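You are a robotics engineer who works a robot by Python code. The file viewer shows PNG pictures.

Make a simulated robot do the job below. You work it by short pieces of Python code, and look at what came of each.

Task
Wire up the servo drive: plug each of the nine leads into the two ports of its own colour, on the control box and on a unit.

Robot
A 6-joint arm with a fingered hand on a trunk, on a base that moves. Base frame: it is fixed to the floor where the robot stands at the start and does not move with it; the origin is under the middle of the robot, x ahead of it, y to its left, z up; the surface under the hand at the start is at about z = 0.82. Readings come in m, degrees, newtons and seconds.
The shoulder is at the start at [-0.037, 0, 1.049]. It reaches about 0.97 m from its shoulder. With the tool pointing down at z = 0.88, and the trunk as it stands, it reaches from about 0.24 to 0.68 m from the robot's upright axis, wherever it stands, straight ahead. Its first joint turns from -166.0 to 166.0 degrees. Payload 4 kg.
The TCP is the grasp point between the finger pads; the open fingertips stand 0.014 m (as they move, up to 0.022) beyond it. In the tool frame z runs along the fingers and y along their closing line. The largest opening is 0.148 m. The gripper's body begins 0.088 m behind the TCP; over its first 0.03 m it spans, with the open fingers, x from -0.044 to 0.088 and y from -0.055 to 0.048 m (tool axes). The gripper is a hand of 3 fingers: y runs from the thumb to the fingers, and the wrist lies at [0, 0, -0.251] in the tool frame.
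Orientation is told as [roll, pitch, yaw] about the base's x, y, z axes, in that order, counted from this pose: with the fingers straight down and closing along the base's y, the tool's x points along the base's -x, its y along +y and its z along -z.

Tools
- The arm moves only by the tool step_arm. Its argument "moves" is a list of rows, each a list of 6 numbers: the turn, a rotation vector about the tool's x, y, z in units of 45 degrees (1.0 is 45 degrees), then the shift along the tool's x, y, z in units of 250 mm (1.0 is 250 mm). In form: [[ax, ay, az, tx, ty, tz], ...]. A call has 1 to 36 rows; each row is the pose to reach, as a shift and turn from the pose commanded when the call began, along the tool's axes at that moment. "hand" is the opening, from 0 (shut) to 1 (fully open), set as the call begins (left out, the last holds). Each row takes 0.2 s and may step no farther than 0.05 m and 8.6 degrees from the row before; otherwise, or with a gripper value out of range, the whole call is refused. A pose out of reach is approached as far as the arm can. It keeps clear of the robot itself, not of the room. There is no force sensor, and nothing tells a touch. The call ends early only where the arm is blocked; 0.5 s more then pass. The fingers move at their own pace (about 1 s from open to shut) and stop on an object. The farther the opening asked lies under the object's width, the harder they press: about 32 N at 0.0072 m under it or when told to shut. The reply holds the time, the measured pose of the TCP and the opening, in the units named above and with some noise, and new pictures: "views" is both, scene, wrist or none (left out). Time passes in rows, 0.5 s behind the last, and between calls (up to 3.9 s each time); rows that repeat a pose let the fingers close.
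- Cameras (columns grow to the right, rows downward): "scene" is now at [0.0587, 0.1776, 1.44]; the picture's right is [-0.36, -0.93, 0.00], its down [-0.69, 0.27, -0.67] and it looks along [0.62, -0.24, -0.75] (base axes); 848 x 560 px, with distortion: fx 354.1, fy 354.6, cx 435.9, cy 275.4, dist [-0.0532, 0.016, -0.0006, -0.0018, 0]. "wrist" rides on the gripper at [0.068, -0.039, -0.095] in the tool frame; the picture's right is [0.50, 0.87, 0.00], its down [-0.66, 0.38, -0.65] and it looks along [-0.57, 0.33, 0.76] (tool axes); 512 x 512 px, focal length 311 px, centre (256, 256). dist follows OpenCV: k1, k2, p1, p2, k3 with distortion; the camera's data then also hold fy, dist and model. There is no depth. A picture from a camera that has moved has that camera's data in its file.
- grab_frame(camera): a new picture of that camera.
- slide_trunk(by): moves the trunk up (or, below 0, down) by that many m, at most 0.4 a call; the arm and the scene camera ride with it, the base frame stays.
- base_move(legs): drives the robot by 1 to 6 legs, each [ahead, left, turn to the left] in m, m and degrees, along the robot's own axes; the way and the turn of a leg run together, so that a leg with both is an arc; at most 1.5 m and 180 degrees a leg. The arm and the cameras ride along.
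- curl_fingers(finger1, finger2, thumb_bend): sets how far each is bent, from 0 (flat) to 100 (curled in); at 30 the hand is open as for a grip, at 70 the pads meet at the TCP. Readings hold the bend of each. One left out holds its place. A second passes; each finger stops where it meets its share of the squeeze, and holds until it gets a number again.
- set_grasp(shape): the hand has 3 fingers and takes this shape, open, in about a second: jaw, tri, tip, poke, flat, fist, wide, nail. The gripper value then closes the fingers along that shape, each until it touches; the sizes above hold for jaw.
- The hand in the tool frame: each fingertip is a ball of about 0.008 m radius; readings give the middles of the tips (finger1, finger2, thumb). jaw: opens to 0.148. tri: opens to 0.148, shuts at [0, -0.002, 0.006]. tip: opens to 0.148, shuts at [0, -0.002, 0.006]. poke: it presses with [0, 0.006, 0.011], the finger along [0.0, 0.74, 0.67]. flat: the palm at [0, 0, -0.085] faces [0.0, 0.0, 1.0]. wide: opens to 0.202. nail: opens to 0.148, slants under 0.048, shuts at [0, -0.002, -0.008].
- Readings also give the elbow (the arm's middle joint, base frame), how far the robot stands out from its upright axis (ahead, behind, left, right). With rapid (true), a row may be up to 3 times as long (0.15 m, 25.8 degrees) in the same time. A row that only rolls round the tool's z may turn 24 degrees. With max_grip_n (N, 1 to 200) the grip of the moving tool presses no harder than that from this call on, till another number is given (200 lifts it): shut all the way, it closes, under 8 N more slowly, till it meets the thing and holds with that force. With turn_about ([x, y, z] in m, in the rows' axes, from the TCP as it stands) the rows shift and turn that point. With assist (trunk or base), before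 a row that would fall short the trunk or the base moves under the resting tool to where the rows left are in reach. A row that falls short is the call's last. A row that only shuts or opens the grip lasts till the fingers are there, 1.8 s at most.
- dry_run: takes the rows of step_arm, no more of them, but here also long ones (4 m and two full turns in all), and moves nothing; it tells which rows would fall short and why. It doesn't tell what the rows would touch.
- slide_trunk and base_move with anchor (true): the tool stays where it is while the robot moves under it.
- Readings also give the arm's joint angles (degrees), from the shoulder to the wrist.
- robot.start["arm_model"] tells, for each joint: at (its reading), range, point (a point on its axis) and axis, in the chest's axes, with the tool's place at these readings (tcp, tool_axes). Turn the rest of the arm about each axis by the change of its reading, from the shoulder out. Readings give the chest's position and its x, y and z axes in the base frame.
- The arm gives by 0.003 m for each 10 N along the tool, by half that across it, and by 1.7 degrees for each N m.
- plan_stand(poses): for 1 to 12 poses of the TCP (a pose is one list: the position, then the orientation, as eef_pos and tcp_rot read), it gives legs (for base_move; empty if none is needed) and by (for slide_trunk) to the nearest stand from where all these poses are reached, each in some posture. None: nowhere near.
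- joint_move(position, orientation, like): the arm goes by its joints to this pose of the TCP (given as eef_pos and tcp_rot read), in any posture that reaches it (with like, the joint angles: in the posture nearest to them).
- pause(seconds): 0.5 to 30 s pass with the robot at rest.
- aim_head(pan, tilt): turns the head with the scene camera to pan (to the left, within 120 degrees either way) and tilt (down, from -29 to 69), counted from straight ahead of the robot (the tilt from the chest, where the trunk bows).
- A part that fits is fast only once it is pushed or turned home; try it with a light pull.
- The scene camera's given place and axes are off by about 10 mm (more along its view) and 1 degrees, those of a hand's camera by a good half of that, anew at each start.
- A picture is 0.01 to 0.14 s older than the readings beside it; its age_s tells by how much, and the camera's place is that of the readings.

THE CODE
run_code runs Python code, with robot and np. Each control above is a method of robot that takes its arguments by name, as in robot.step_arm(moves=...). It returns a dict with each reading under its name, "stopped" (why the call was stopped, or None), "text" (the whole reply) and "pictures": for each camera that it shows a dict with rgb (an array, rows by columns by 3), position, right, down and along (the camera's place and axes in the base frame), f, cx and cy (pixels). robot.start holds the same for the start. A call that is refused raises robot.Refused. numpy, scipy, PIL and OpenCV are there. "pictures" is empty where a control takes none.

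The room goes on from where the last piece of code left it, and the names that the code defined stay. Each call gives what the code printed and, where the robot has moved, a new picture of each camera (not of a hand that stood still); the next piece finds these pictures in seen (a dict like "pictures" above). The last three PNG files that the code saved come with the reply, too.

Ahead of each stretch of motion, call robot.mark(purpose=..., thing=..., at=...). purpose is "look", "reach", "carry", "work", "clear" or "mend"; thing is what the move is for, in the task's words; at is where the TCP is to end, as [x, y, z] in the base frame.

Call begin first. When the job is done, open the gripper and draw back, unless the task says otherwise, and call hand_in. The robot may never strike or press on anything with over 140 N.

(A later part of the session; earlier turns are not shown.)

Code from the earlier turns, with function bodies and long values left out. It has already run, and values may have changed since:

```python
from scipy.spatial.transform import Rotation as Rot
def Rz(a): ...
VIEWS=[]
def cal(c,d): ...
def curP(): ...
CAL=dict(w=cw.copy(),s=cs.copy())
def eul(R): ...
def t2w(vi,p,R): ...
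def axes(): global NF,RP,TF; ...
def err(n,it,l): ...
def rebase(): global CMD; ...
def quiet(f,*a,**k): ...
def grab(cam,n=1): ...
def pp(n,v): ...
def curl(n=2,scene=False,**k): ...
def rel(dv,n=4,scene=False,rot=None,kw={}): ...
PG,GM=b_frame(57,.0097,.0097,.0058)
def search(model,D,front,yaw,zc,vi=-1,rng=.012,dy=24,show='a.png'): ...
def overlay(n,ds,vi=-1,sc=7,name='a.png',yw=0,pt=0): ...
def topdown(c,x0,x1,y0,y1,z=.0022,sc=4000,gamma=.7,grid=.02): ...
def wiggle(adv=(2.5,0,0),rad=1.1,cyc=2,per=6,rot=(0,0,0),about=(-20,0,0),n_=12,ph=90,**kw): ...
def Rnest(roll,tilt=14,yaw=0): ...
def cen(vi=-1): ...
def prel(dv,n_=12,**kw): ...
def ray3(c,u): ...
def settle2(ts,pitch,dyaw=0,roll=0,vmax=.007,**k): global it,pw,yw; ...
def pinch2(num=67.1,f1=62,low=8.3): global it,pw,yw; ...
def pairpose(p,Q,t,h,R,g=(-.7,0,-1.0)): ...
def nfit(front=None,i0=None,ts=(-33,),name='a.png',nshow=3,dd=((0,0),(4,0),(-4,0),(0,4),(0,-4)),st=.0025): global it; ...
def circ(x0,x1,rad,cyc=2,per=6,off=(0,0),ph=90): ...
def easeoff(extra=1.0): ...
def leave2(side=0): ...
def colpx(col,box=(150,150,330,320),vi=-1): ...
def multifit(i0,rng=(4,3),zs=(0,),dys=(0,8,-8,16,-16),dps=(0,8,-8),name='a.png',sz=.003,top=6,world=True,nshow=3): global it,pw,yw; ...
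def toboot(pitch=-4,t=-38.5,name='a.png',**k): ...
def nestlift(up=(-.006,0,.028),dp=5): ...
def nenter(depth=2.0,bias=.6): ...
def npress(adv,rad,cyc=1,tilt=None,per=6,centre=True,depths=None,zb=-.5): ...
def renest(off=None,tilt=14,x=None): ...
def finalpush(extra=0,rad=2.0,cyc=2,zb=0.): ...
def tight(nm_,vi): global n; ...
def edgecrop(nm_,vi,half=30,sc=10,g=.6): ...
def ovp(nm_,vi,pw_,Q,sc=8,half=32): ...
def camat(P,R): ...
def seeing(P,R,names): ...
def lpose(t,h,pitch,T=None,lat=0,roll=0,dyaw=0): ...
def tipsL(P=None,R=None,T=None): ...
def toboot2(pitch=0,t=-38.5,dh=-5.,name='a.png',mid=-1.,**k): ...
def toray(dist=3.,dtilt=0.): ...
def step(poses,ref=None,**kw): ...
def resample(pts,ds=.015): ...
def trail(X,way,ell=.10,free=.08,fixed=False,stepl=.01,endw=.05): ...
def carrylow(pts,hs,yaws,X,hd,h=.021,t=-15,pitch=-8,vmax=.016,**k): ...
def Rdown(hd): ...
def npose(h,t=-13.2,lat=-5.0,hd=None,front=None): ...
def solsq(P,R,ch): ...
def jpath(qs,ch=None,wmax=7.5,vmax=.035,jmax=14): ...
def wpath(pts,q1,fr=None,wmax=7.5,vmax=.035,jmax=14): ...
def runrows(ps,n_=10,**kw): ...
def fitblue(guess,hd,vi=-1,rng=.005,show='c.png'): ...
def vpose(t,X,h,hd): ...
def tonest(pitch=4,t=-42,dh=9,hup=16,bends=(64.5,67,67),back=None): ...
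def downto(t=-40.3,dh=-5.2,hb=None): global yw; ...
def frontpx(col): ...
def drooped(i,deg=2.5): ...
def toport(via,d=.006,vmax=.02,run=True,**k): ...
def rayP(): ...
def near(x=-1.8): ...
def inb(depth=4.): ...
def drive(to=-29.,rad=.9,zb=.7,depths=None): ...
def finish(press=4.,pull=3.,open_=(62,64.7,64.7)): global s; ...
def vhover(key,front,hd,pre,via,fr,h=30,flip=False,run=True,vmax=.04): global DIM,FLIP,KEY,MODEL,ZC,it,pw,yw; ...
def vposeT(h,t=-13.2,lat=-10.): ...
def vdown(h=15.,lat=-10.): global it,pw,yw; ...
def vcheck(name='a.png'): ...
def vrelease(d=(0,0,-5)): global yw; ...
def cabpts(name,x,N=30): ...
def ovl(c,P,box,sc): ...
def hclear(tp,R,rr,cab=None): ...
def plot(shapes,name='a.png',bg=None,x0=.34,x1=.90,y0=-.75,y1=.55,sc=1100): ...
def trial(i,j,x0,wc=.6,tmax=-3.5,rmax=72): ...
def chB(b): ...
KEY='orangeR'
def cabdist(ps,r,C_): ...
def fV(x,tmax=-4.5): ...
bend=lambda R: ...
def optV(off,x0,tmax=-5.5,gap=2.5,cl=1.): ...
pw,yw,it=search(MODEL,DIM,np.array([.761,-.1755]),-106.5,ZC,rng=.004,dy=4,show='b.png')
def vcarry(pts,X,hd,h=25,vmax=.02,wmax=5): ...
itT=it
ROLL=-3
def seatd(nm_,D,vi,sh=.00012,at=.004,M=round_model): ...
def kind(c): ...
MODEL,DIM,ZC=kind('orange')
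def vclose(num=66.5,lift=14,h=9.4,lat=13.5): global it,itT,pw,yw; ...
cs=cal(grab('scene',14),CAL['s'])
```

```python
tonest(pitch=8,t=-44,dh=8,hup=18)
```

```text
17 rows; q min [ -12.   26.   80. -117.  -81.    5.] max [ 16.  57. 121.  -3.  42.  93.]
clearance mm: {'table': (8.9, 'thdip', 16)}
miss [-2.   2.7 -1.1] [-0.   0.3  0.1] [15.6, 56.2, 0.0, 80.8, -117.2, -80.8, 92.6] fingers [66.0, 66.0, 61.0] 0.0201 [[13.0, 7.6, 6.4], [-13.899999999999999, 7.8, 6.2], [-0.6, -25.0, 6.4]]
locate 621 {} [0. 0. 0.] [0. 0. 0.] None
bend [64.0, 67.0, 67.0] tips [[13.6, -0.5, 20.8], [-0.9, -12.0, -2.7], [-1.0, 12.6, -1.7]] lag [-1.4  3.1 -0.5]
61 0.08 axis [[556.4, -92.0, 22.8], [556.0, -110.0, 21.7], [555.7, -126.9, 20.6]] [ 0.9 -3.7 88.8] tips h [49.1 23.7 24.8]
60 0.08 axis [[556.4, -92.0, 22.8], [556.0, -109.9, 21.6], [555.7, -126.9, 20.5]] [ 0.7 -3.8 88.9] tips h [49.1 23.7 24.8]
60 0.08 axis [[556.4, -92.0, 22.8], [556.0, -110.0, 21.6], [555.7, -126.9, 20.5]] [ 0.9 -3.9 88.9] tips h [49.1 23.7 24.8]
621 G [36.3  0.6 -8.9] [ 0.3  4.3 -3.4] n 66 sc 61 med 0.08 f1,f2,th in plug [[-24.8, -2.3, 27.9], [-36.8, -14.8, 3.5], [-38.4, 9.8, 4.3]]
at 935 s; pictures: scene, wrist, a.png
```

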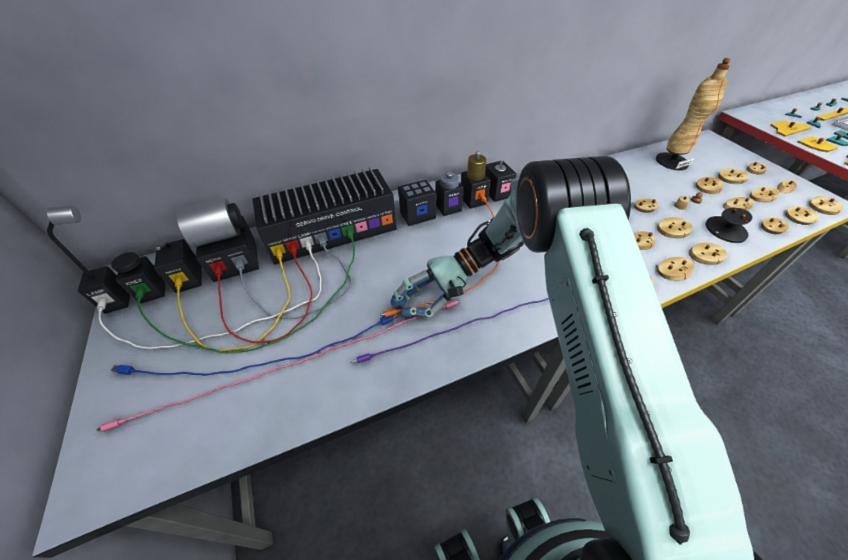

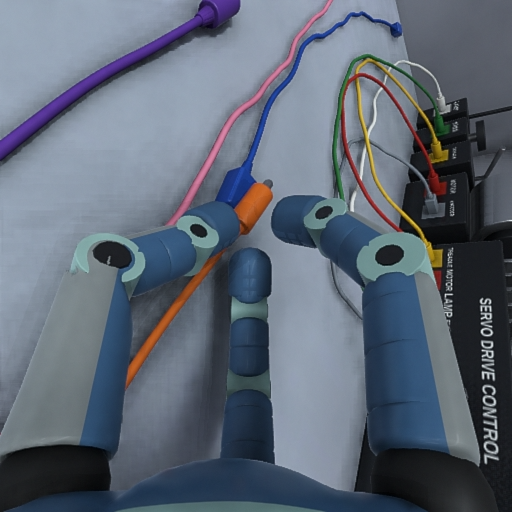

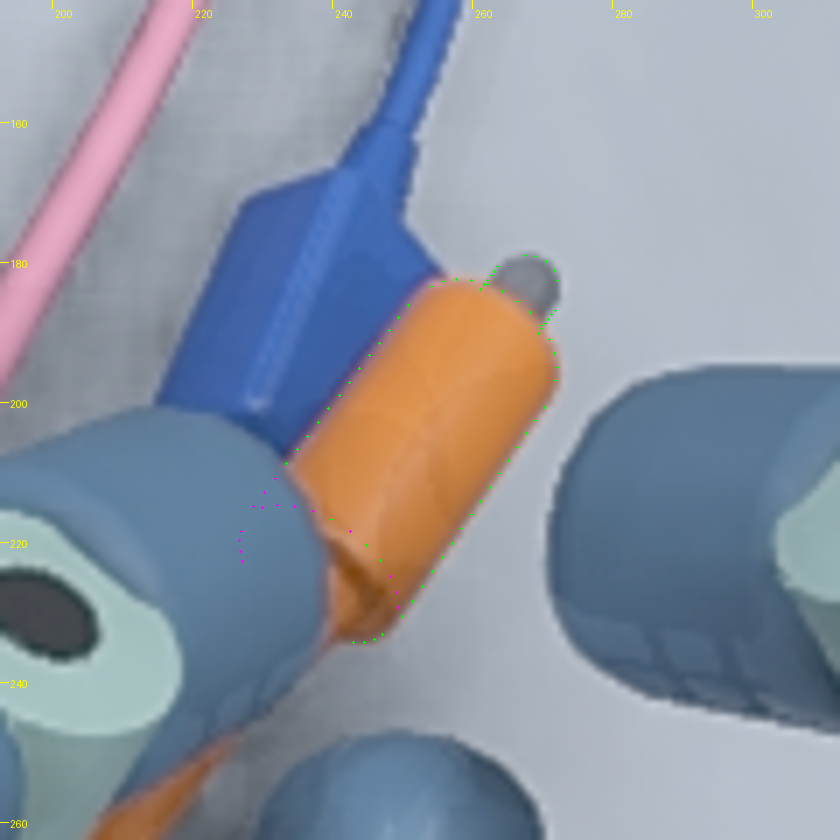

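```python
downto(t=-40.5,dh=-5.2,hb=19.)
```

```text
moved [ -1.1   0.1 -11. ] asked [ -0.5   1.5 -10.9] h [38.  12.7 13.8]
54 0.13 axis [[556.8, -92.5, 22.7], [556.4, -110.4, 21.3], [556.1, -127.4, 20.0]] [ 0.9 -4.5 88.9] tips h [38.  12.7 13.8]
54 0.12 axis [[556.8, -92.4, 22.7], [556.5, -110.4, 21.3], [556.2, -127.3, 20.0]] [ 1.  -4.5 89. ] tips h [38.  12.7 13.8]
622 G [38.4  0.1  1.8] [ 0.2  3.6 -3.2] n 60 sc 54 med 0.13 f1,f2,th in plug [[-25.9, -1.9, 17.4], [-38.2, -14.3, -6.9], [-39.7, 10.2, -6.1]]
at 936 s; pictures: scene, wrist, a.png
```

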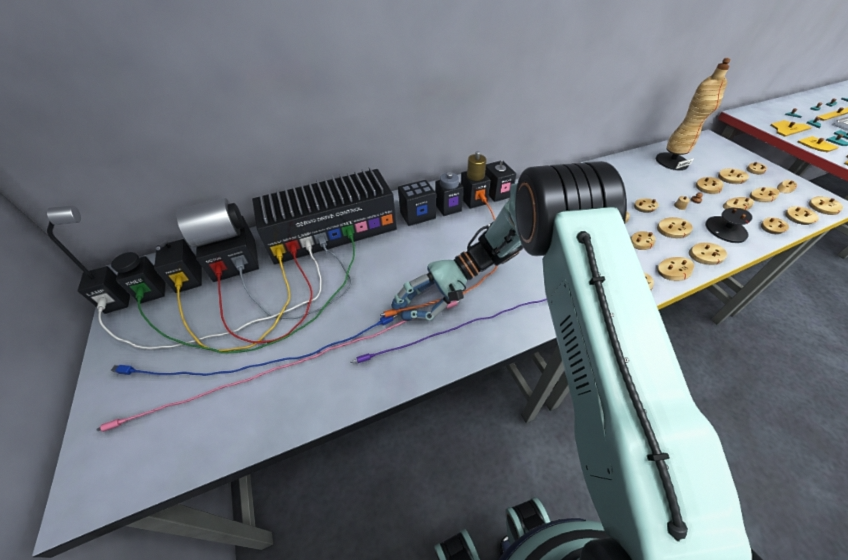

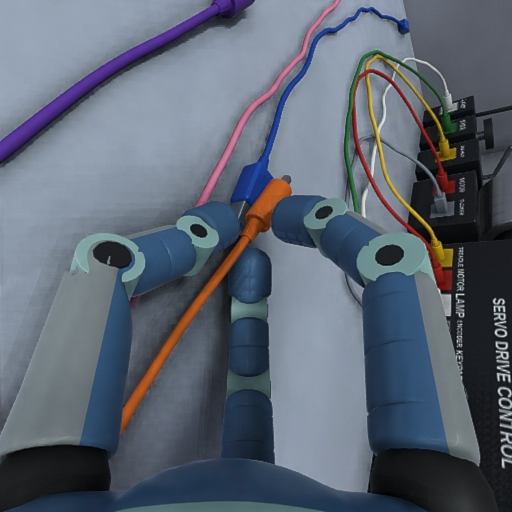

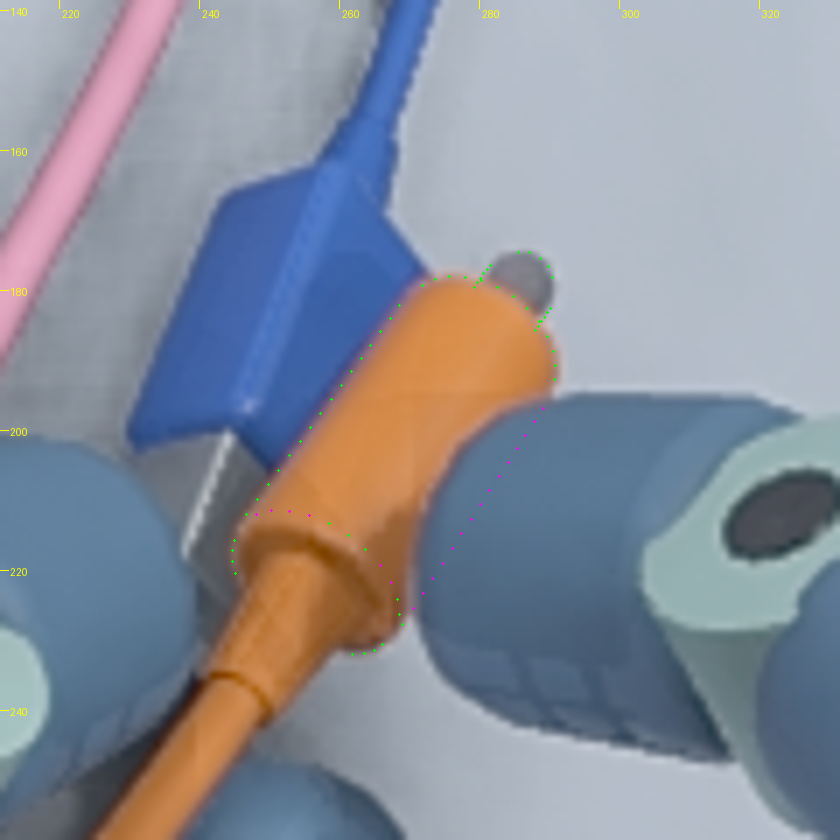

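```python
n='Corange';ACTIVE=[n];nestlift(up=(-.002,-.003,.026),dp=4);e=nfit(frontpx('orange'),ts=(-33,-35,-37,-39),name='c.png')
```

```text
locate 623 {} [0. 0. 0.] [0. 0. 0.] None
bend [70.0, 68.0, 70.0] tips [[7.5, 0.6, 10.3], [1.9, -9.3, -0.1], [0.9, 8.4, -0.8]] lag [ 1.5 -0.7  0.2]
clearance mm: {'table': (7.1, 'thdip', 0)}
5 rows; q min [  16.   57.   79. -117.  -85.   92.] max [  16.   57.   81. -115.  -80.   93.] err 0.0
locate 624 {} [0. 0. 0.] [0. 0. 0.] None
miss mm [-0.8  1.5  0.4] deg [-0.3 -0.4 -0. ] lag [-0.8  1.5  0.4] bend [70.0, 68.0, 70.0] tips [[7.5, 0.6, 10.3], [1.9, -9.3, -0.1], [0.9, 8.4, -0.8]]
624 G [40.5  0.1 -2. ] [ 0.1  7.3 -1. ] n 54 sc 49 med 0.11 f1,f2,th in plug [[-34.3, -0.0, 8.1], [-38.3, -10.1, -2.9], [-39.5, 7.6, -3.8]]
624 G [39.8  0.5 -1.4] [-0.   6.4 -0.3] n 55 sc 48 med 0.11 f1,f2,th in plug [[-33.4, -0.1, 8.0], [-37.8, -10.0, -2.9], [-38.8, 7.7, -3.8]]
624 G [39.7  0.6 -1.3] [-0.3  6.4 -0.2] n 55 sc 48 med 0.1 f1,f2,th in plug [[-33.3, -0.2, 8.0], [-37.7, -10.0, -3.0], [-38.7, 7.7, -3.8]]
tip vs Corange (in, left, up) mm [-267.94  108.51    4.04] angles [ 0.1 -4.4 88.4]
at 938 s; pictures: scene, wrist, b.png, a.png, c.png
```

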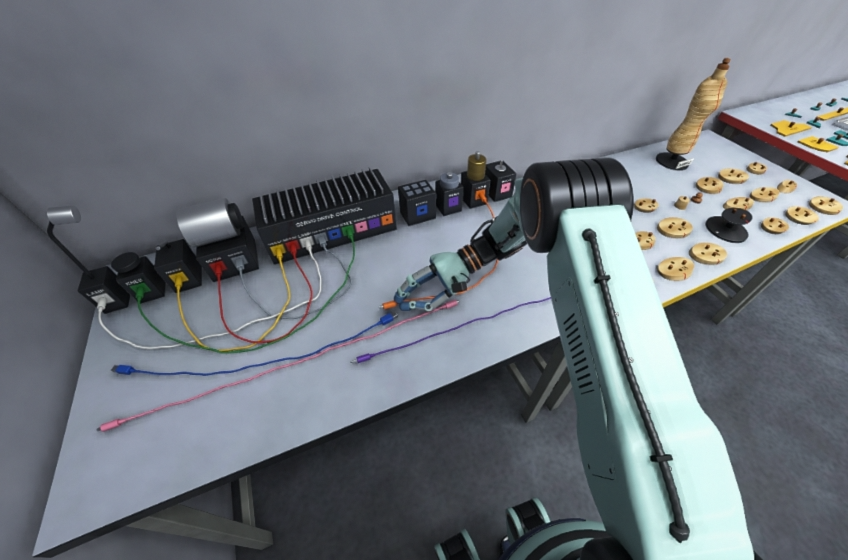

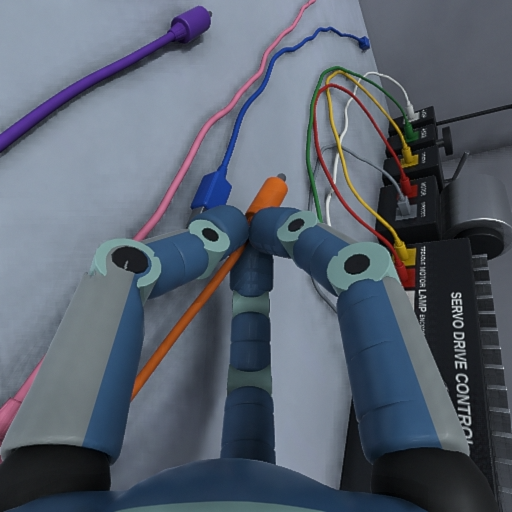

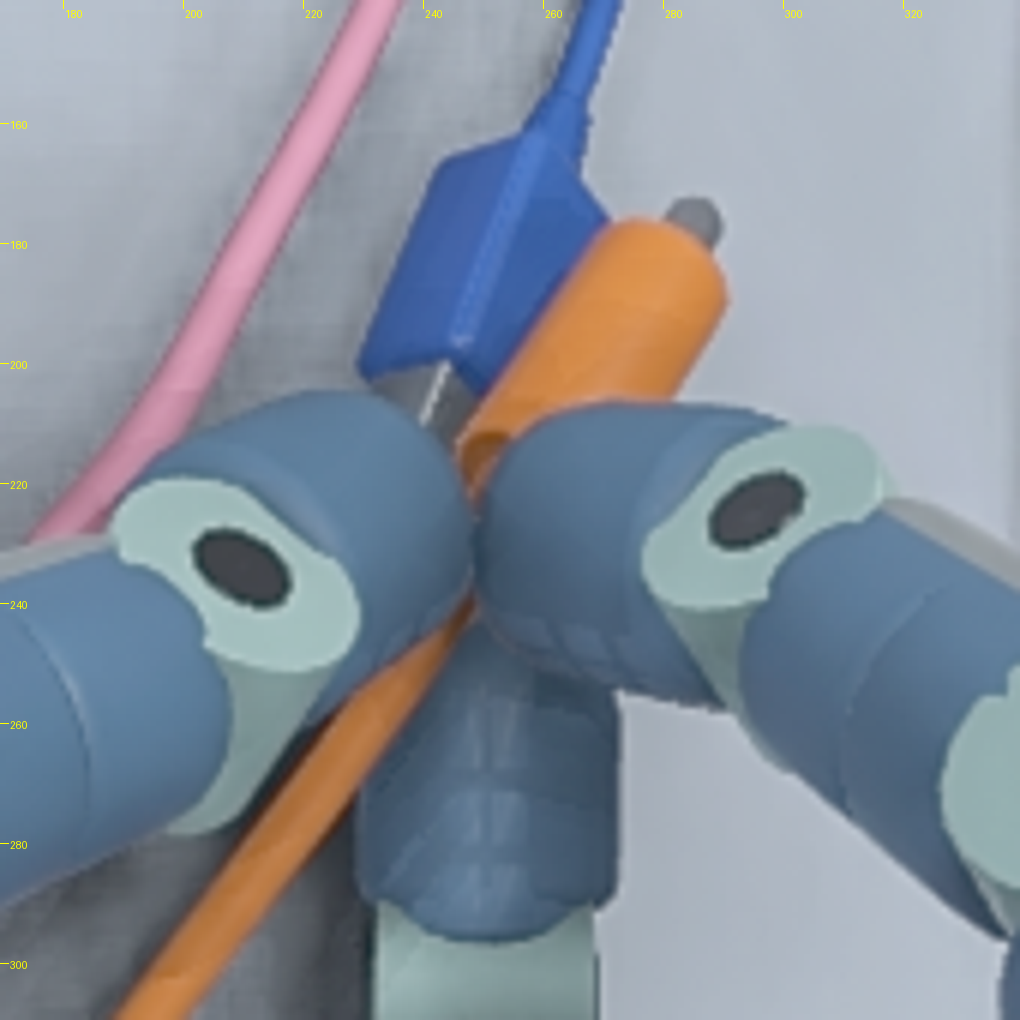

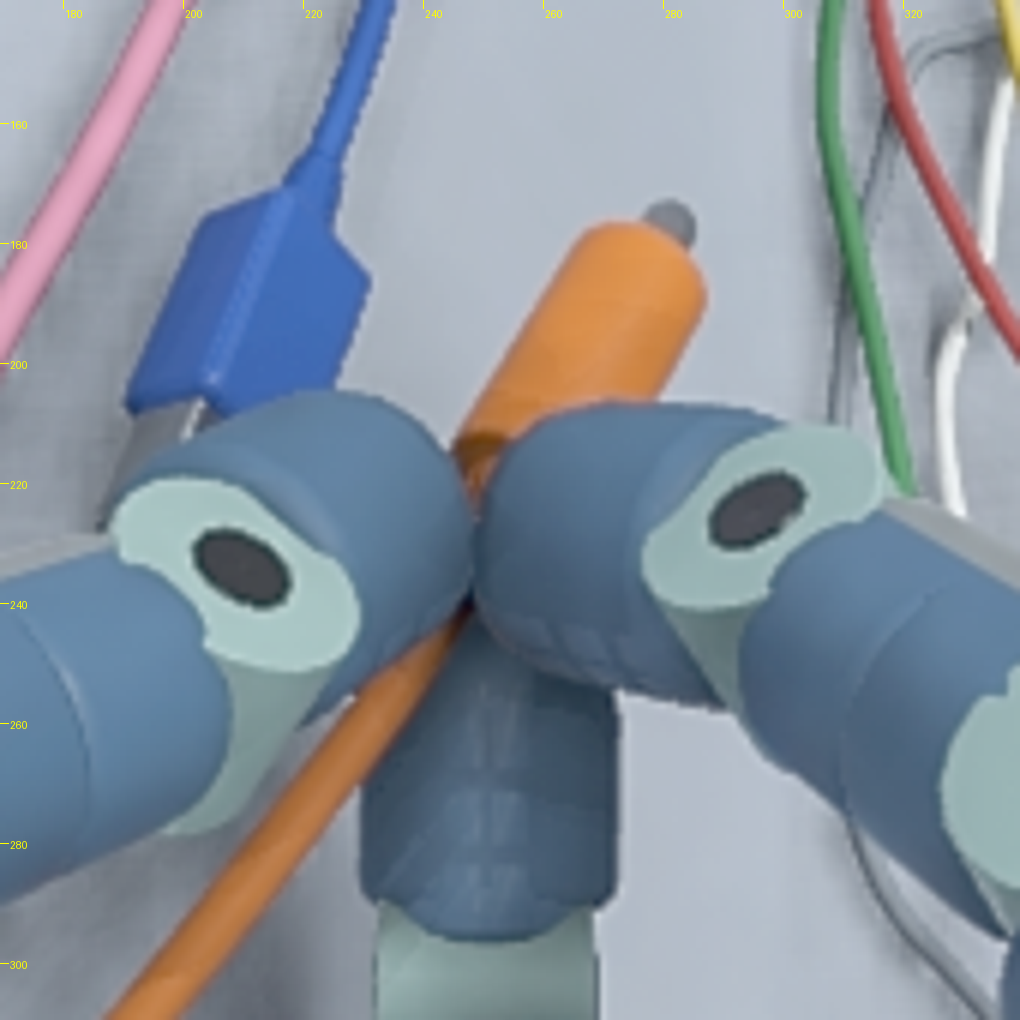

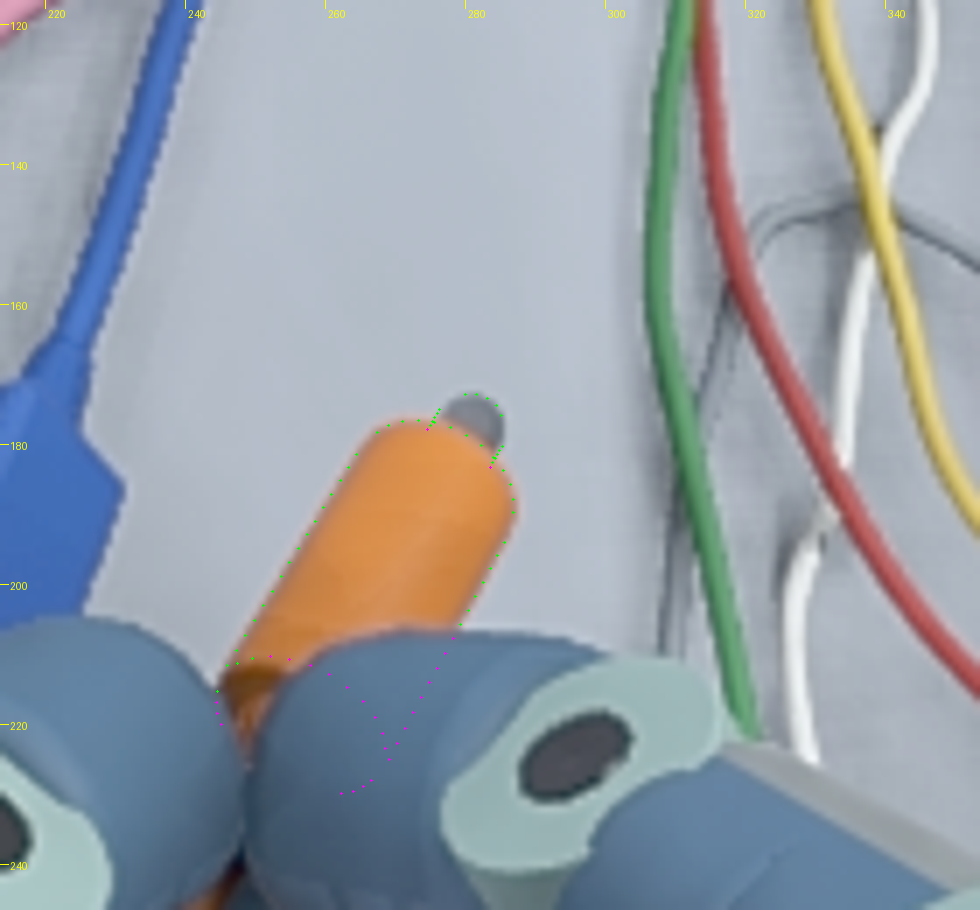

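```python
XL=resample(np.array([(.556,-.108),(.558,-.18),(.566,-.26),(.585,-.33),(.615,-.385),(.655,-.422),(.70,-.447),(.75,-.458),(.805,-.46)]))
way=[(.59,-.125),(.64,-.155),(.70,-.175),(.76,-.18),(.80,-.178)];out=trail(XL,way,.11,free=.1,fixed=True);print([round(a) for a,X in out]);plot([X for a,X in out],'b.png',bg=cs,y1=.1,y0=-.6,x1=.86,sc=1500)
via=[((.585,-.15,.868),.25),((.635,-.175,.874),.6),((.69,-.185,.876),.85)]
toport(via,d=.007,run=False)
```

```text
[62, 35, 27, 25, 24]
clearance mm: {}
19 rows; q min [  -1.   43.   81. -114.  -83.   58.] max [ 19.  56. 112.  -2. -39.  92.] err 0.0
at 938 s; pictures: b.png
```

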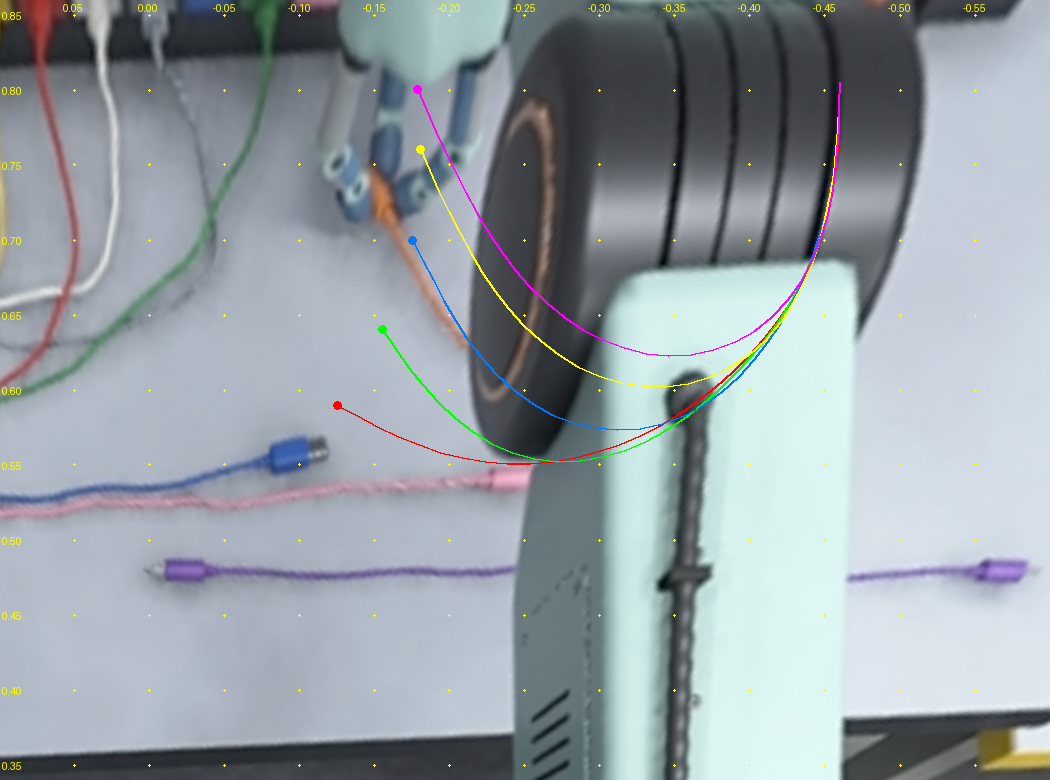

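```python
via=[((.582,-.16,.868),.25),((.625,-.203,.874),.6),((.685,-.212,.876),.92)]
e=toport(via,d=.009,vmax=.02);print(cen(),VIEWS[-1]['r']['bend'],eul(RP.T@curP()[1]@GM.T))
```

```text
clearance mm: {}
21 rows; q min [  -1.   42.   81. -114.  -84.   58.] max [ 21.  56. 114.  -2. -40.  92.] err 0.0
locate 625 {'Cpurple': 44, 'Corange': 27, 'Cpink': 25} [ 1.62  0.6  -0.09] [0.04 0.   0.05] 0.1
miss mm [ 2.  -3.2 -0.5] deg [0.4 0.1 0.5] lag [ 2.  -3.2 -0.5] bend [70.0, 68.0, 70.0] tips [[7.5, 0.6, 10.3], [1.9, -9.3, -0.1], [0.9, 8.4, -0.8]]
625 G [41.1  1.5 -2.6] [0.6 8.6 2.2] n 49 sc 39 med 0.18 f1,f2,th in plug [[-35.2, 0.5, 7.7], [-39.5, -9.3, -3.4], [-39.8, 8.4, -4.3]]
625 G [40.3  2.3 -1.8] [0.5 7.1 2.2] n 52 sc 37 med 0.35 f1,f2,th in plug [[-34.1, -0.4, 8.0], [-38.8, -10.2, -3.0], [-39.0, 7.6, -3.9]]
tip vs Corange (in, left, up) mm [-6.33 -0.9   0.71] angles [-2.5 -0.9  3.7]
[-53.1  -4.   -0. ] [70.0, 68.0, 70.0] [-2.7 -9.6  1.9]
at 943 s; pictures: scene, wrist, a.png
```

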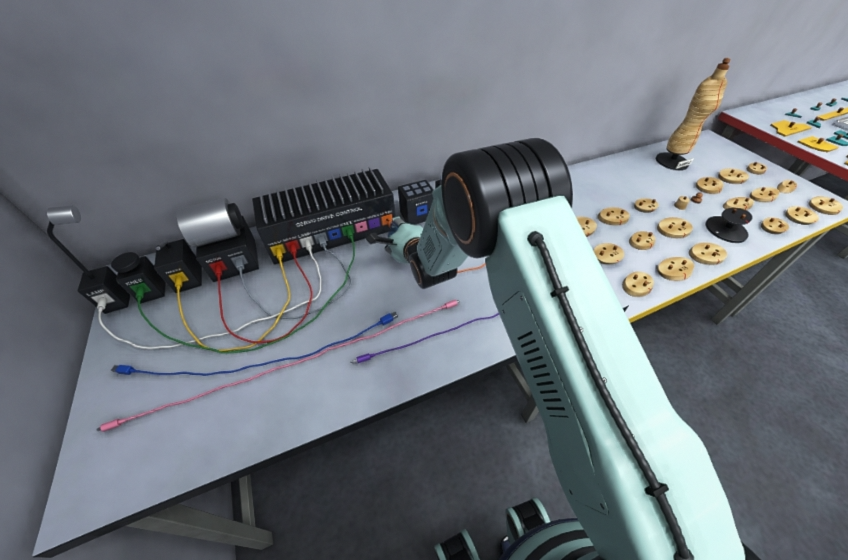

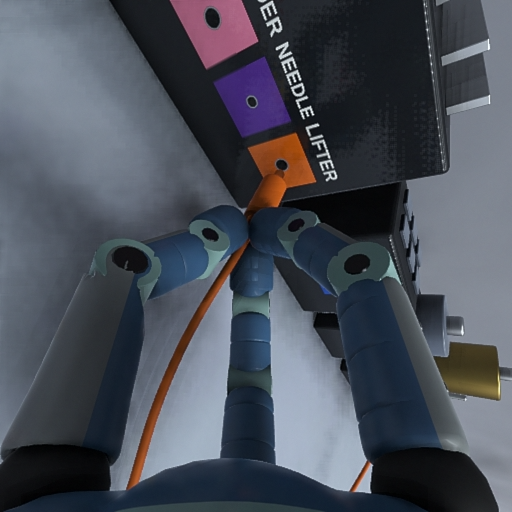

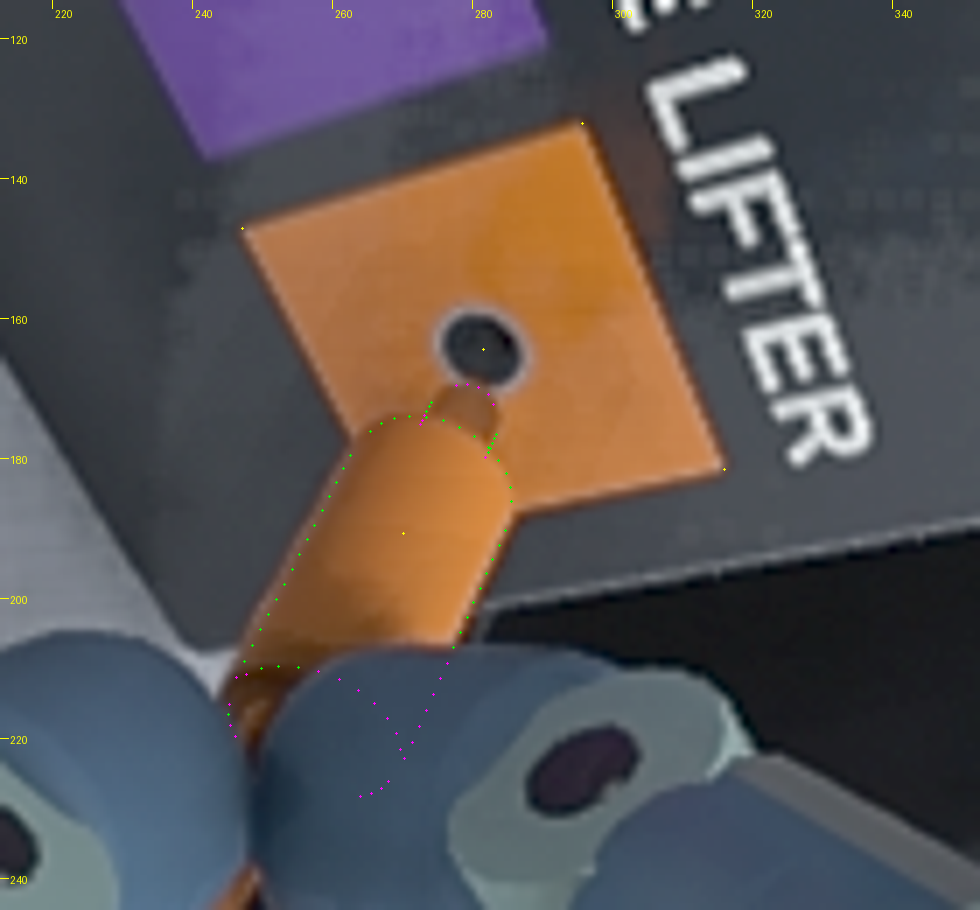

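```python
def near2(x=-2.7,pitch=-2.5,yaw=1.2,k=1.):
    """tip onto the camera's ray to the hole; plug turned about its tip to these (fitted) angles"""
    robot.mark(purpose='work',thing=KEY[:-1]+' lead plug into its port',at=[float(v) for v in pp(n,(-34,0,-4))])
    e=quiet(err,n,it,DIM['l']);p,Q=t2w(it['vi'],it['p'],it['R']);a=eul(RP.T@Q);tip=p+Q[:,0]*DIM['l'];P,R=curP();d=rayP()*x-e
    rv=RP@np.array([0,pitch-a[1],yaw-a[2]])*k;ps=[]
    for f,g in ((.1,.45),(.45,.9),(1,1)):
        T=Rot.from_rotvec(rv*g,degrees=True).as_matrix();ps.append((tip+T@(P-tip)+RP@(d*[f,g,g])/1000,T@R))
    runrows(ps,n_=12);e=nfit(nshow=1,st=.001);print('off the ray',(e-rayP()*e[0]).round(2),'ring',cen(),VIEWS[-1]['r']['bend']);return e
e=near2()
```

```text
miss [-1.9  0.8 -0.7] [-0.1 -0.2 -0.2] [-2.0, 51.1, 0.0, 93.7, 2.4, -42.0, 55.4] fingers [70.0, 68.0, 70.0] 0.0004 [[7.1000000000000005, 3.4, 6.5], [-8.0, 6.1000000000000005, 7.4], [-0.1, -9.799999999999999, 7.0]]
626 G [41.3  1.6 -2.7] [0.6 8.5 2.5] n 49 sc 38 med 0.2 f1,f2,th in plug [[-35.3, 0.5, 7.9], [-39.8, -9.2, -3.2], [-39.9, 8.5, -4.1]]
tip vs Corange (in, left, up) mm [-4.42  2.35  0.97] angles [-2.7 -2.8  1.3]
off the ray [ 0.   -0.27 -1.6 ] ring [-51.4   1.2  -1.1] [70.0, 68.0, 70.0]
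at 944 s; pictures: scene, wrist, a.png
```

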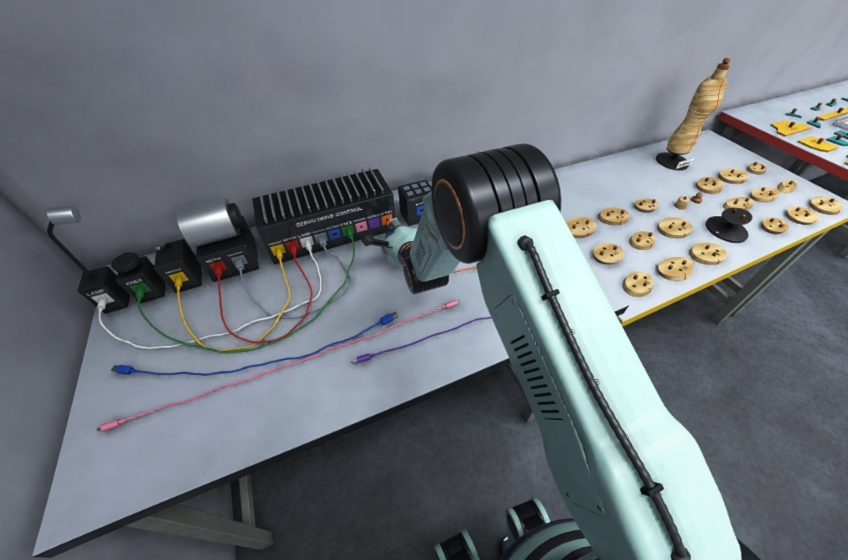

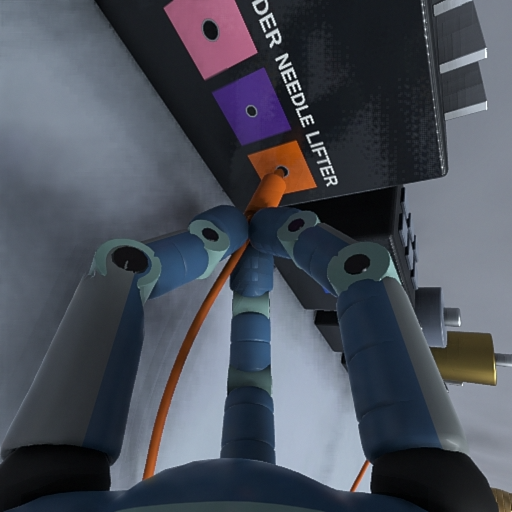

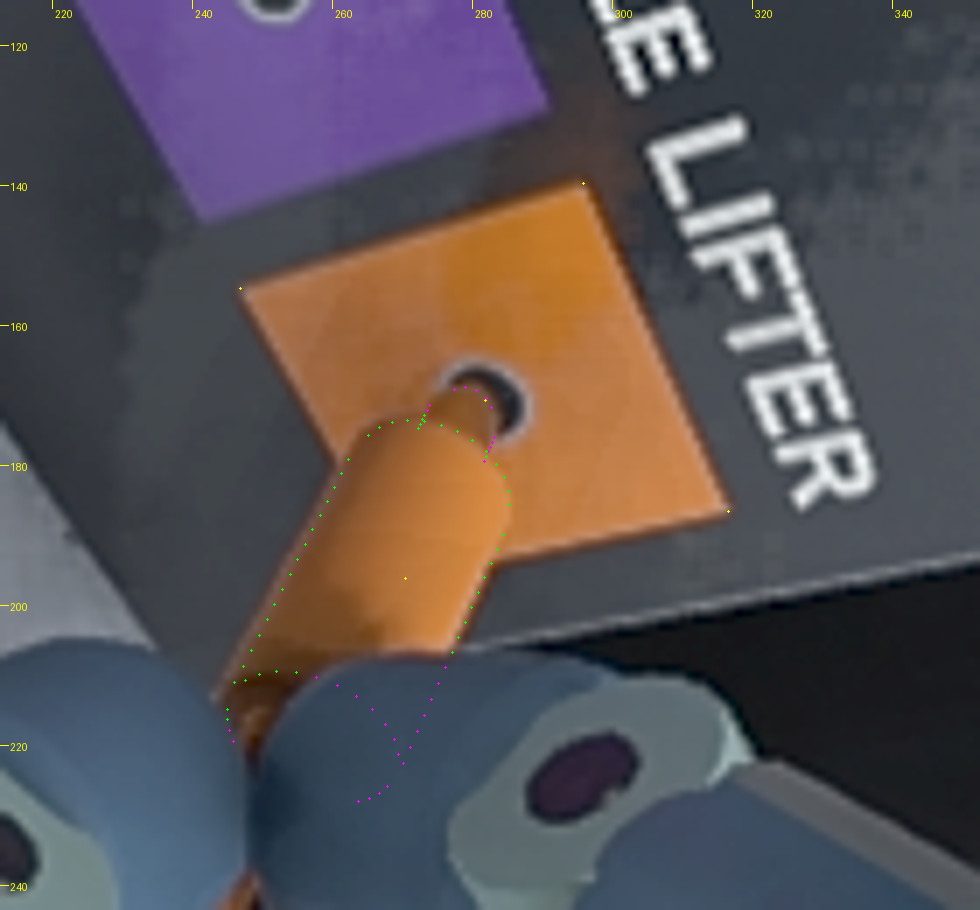

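```python
def inb2(b=1.5,depth=3.):
    e=quiet(err,n,it,DIM['l'])+rayP()*b;c=cen();rebase();d=np.array([depth,0,0])-e;k=-np.array([0,c[1]+d[1],c[2]+d[2]-.5])*.5
    rel([(max(.2,-e[0]*.35),d[1],d[2]),(-e[0]+.8,d[1],d[2]),tuple(d+k)],n=12);print('ring',cen(),VIEWS[-1]['r']['bend']);overlay(n,[0,2,4],sc=7)
inb2()
```

```text
locate 627 {'Cpurple': 44, 'Corange': 28, 'Cpink': 28} [ 1.33 -0.39  1.25] [0.03 0.05 0.04] 0.09
moved [ 5.85 -1.96  1.79] asked [ 5.92 -1.33  0.75] lag [-0.1 -0.6  1. ] tips [[7.5, 0.6, 10.3], [1.9, -9.3, -0.1], [1.7, 7.8, 0.1]]
ring [-45.3  -1.    1. ] [70.0, 68.0, 70.0]
at 945 s; pictures: scene, wrist, a.png
```

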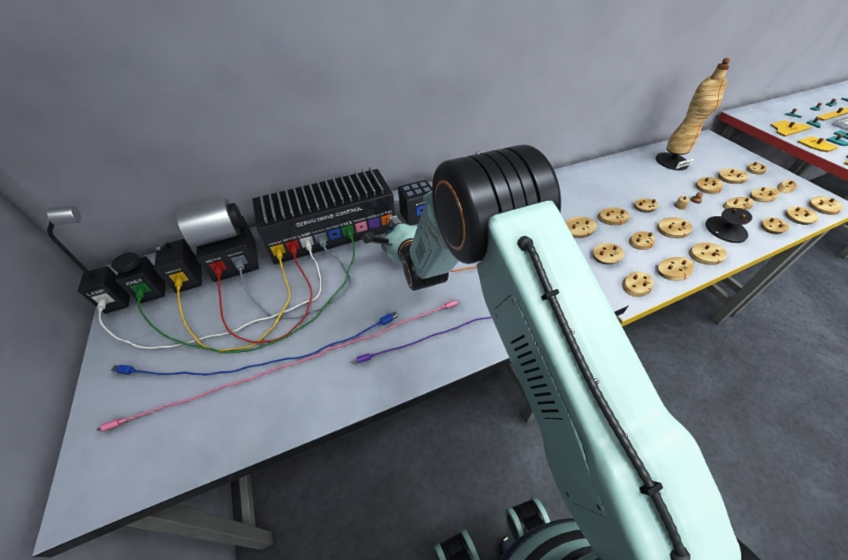

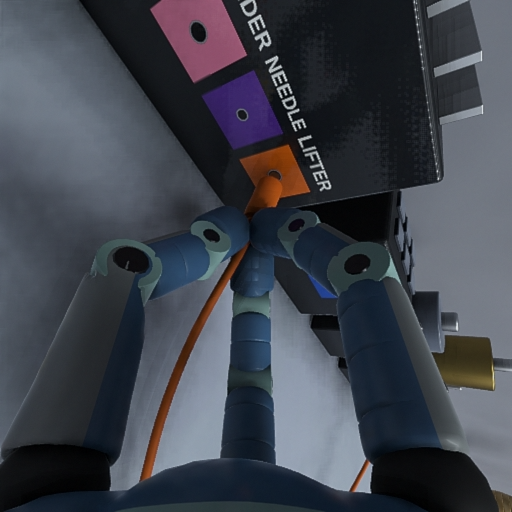

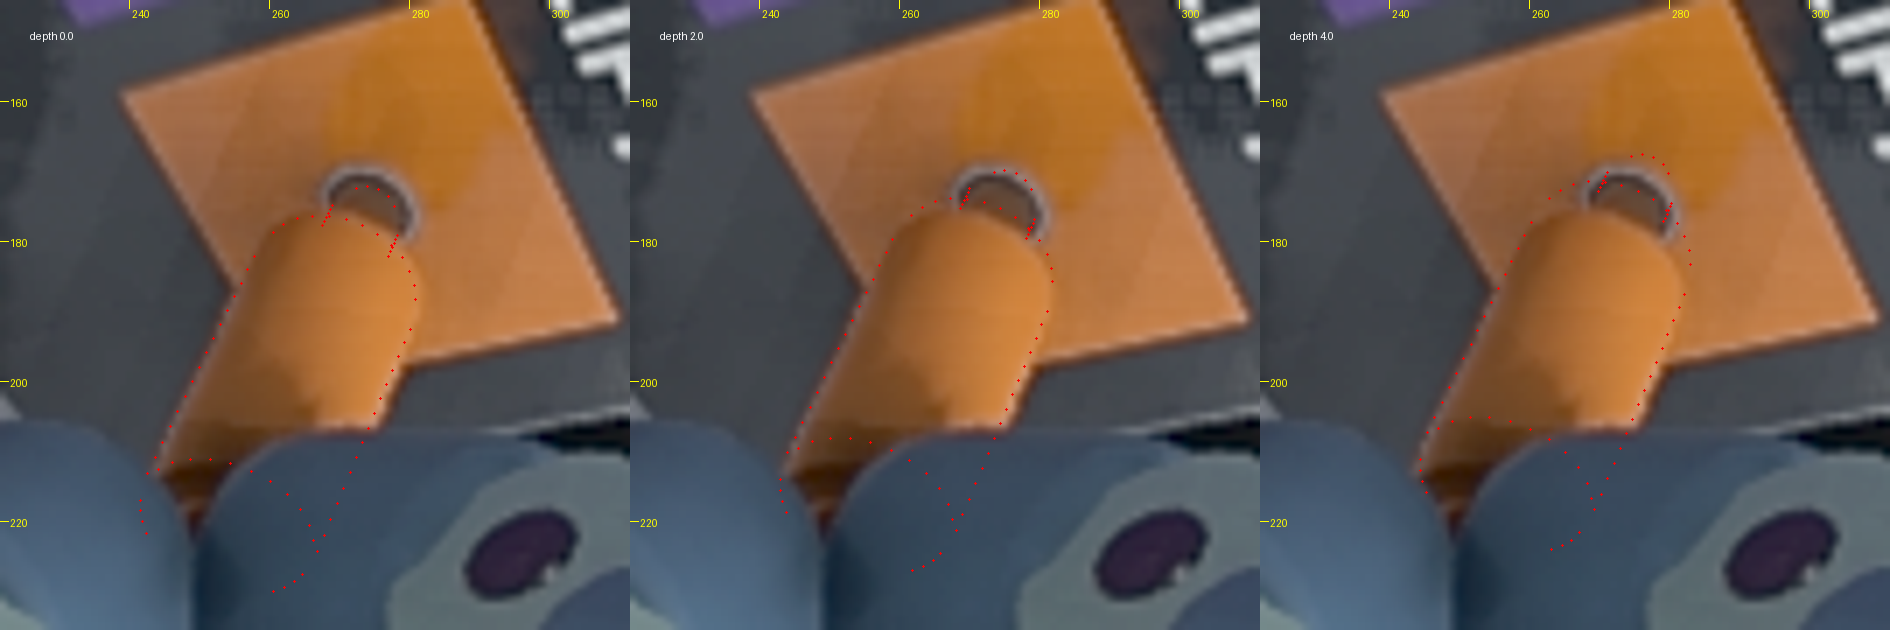

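```python
rebase();c=cen();P,R=curP();rot=RP.T@Rot.from_matrix(Rnest(ROLL,18.5)@R.T).as_rotvec(degrees=True);print(rot)
wiggle(adv=(5,.8,-.4),rad=.6,cyc=1,rot=rot*[1,1,.5],about=tuple(c));print(cen());overlay(n,[2,4,6],sc=7)
```

```text
[ 0.0073 -3.0824  2.4336]
clearance mm: {}
locate 628 {'Ublue': 2, 'Cpurple': 44, 'Corange': 29, 'Cpink': 33} [1.19 0.17 0.43] [0.04 0.04 0.03] 0.12
bend [70.0, 69.0, 70.0] lag [-2.3  0.9 -1.9] tips [[-40.6, 2.0, 6.2], [-45.6, -6.5, -3.4], [-45.0, 7.6, -5.3]] hand [ -2.7 -14.1   0.1]
[-43.7   1.   -0.8]
at 946 s; pictures: scene, wrist, a.png
```

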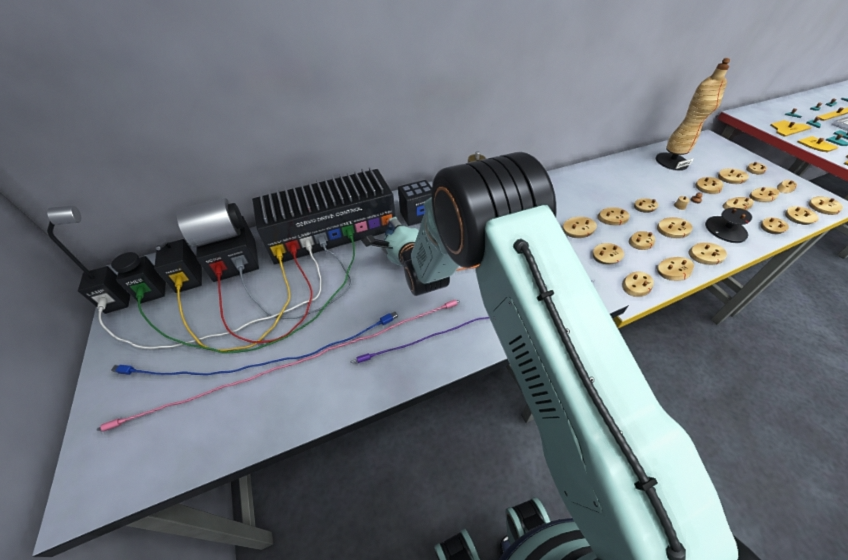

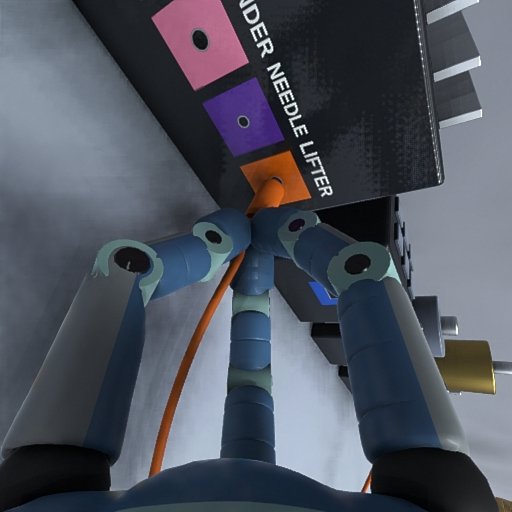

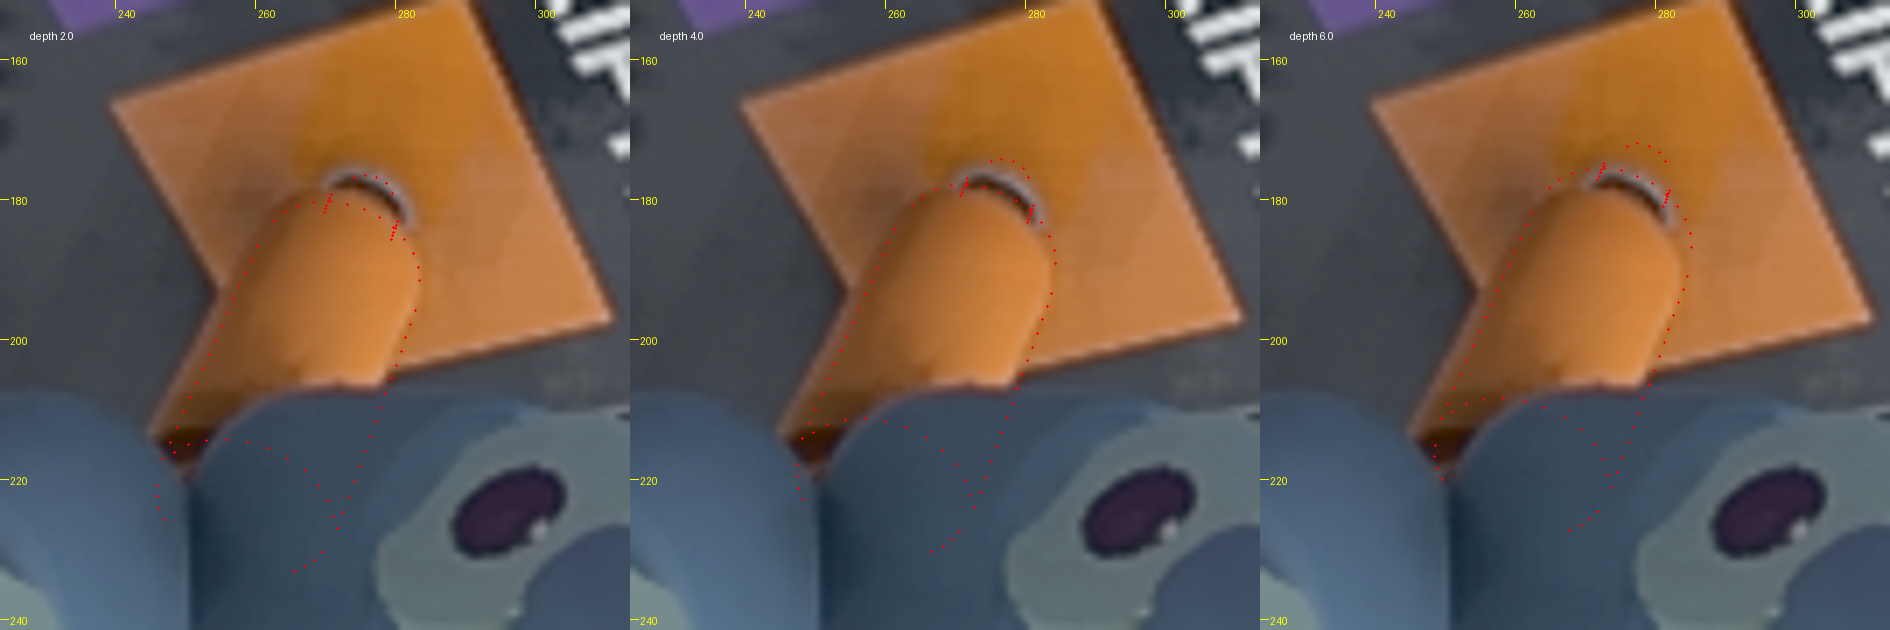

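```python
c=cen();P,R=curP();rot=RP.T@Rot.from_matrix(Rnest(ROLL,10.5)@R.T).as_rotvec(degrees=True);print(rot)
wiggle(adv=(4.5,-.6,.8),rad=.6,cyc=1,rot=rot,about=tuple(c));print(cen());overlay(n,[2,4,6],sc=7)
```

```text
[-0.318  -8.3529  1.5278]
clearance mm: {}
locate 629 {'Cpurple': 44, 'Cgreen': 1, 'Ublue': 18, 'Corange': 26, 'Cpink': 37} [ 1.27 -0.07  0.69] [0.1  0.03 0.01] 0.14
bend [69.0, 68.0, 70.0] lag [-1.8  1.2 -2.1] tips [[-36.7, 0.7, 9.0], [-36.3, -7.8, -4.4], [-38.6, 8.5, -5.7]] hand [ -3.4 -22.4   2. ]
[-37.2   0.5  -0.4]
at 948 s; pictures: scene, wrist, a.png
```

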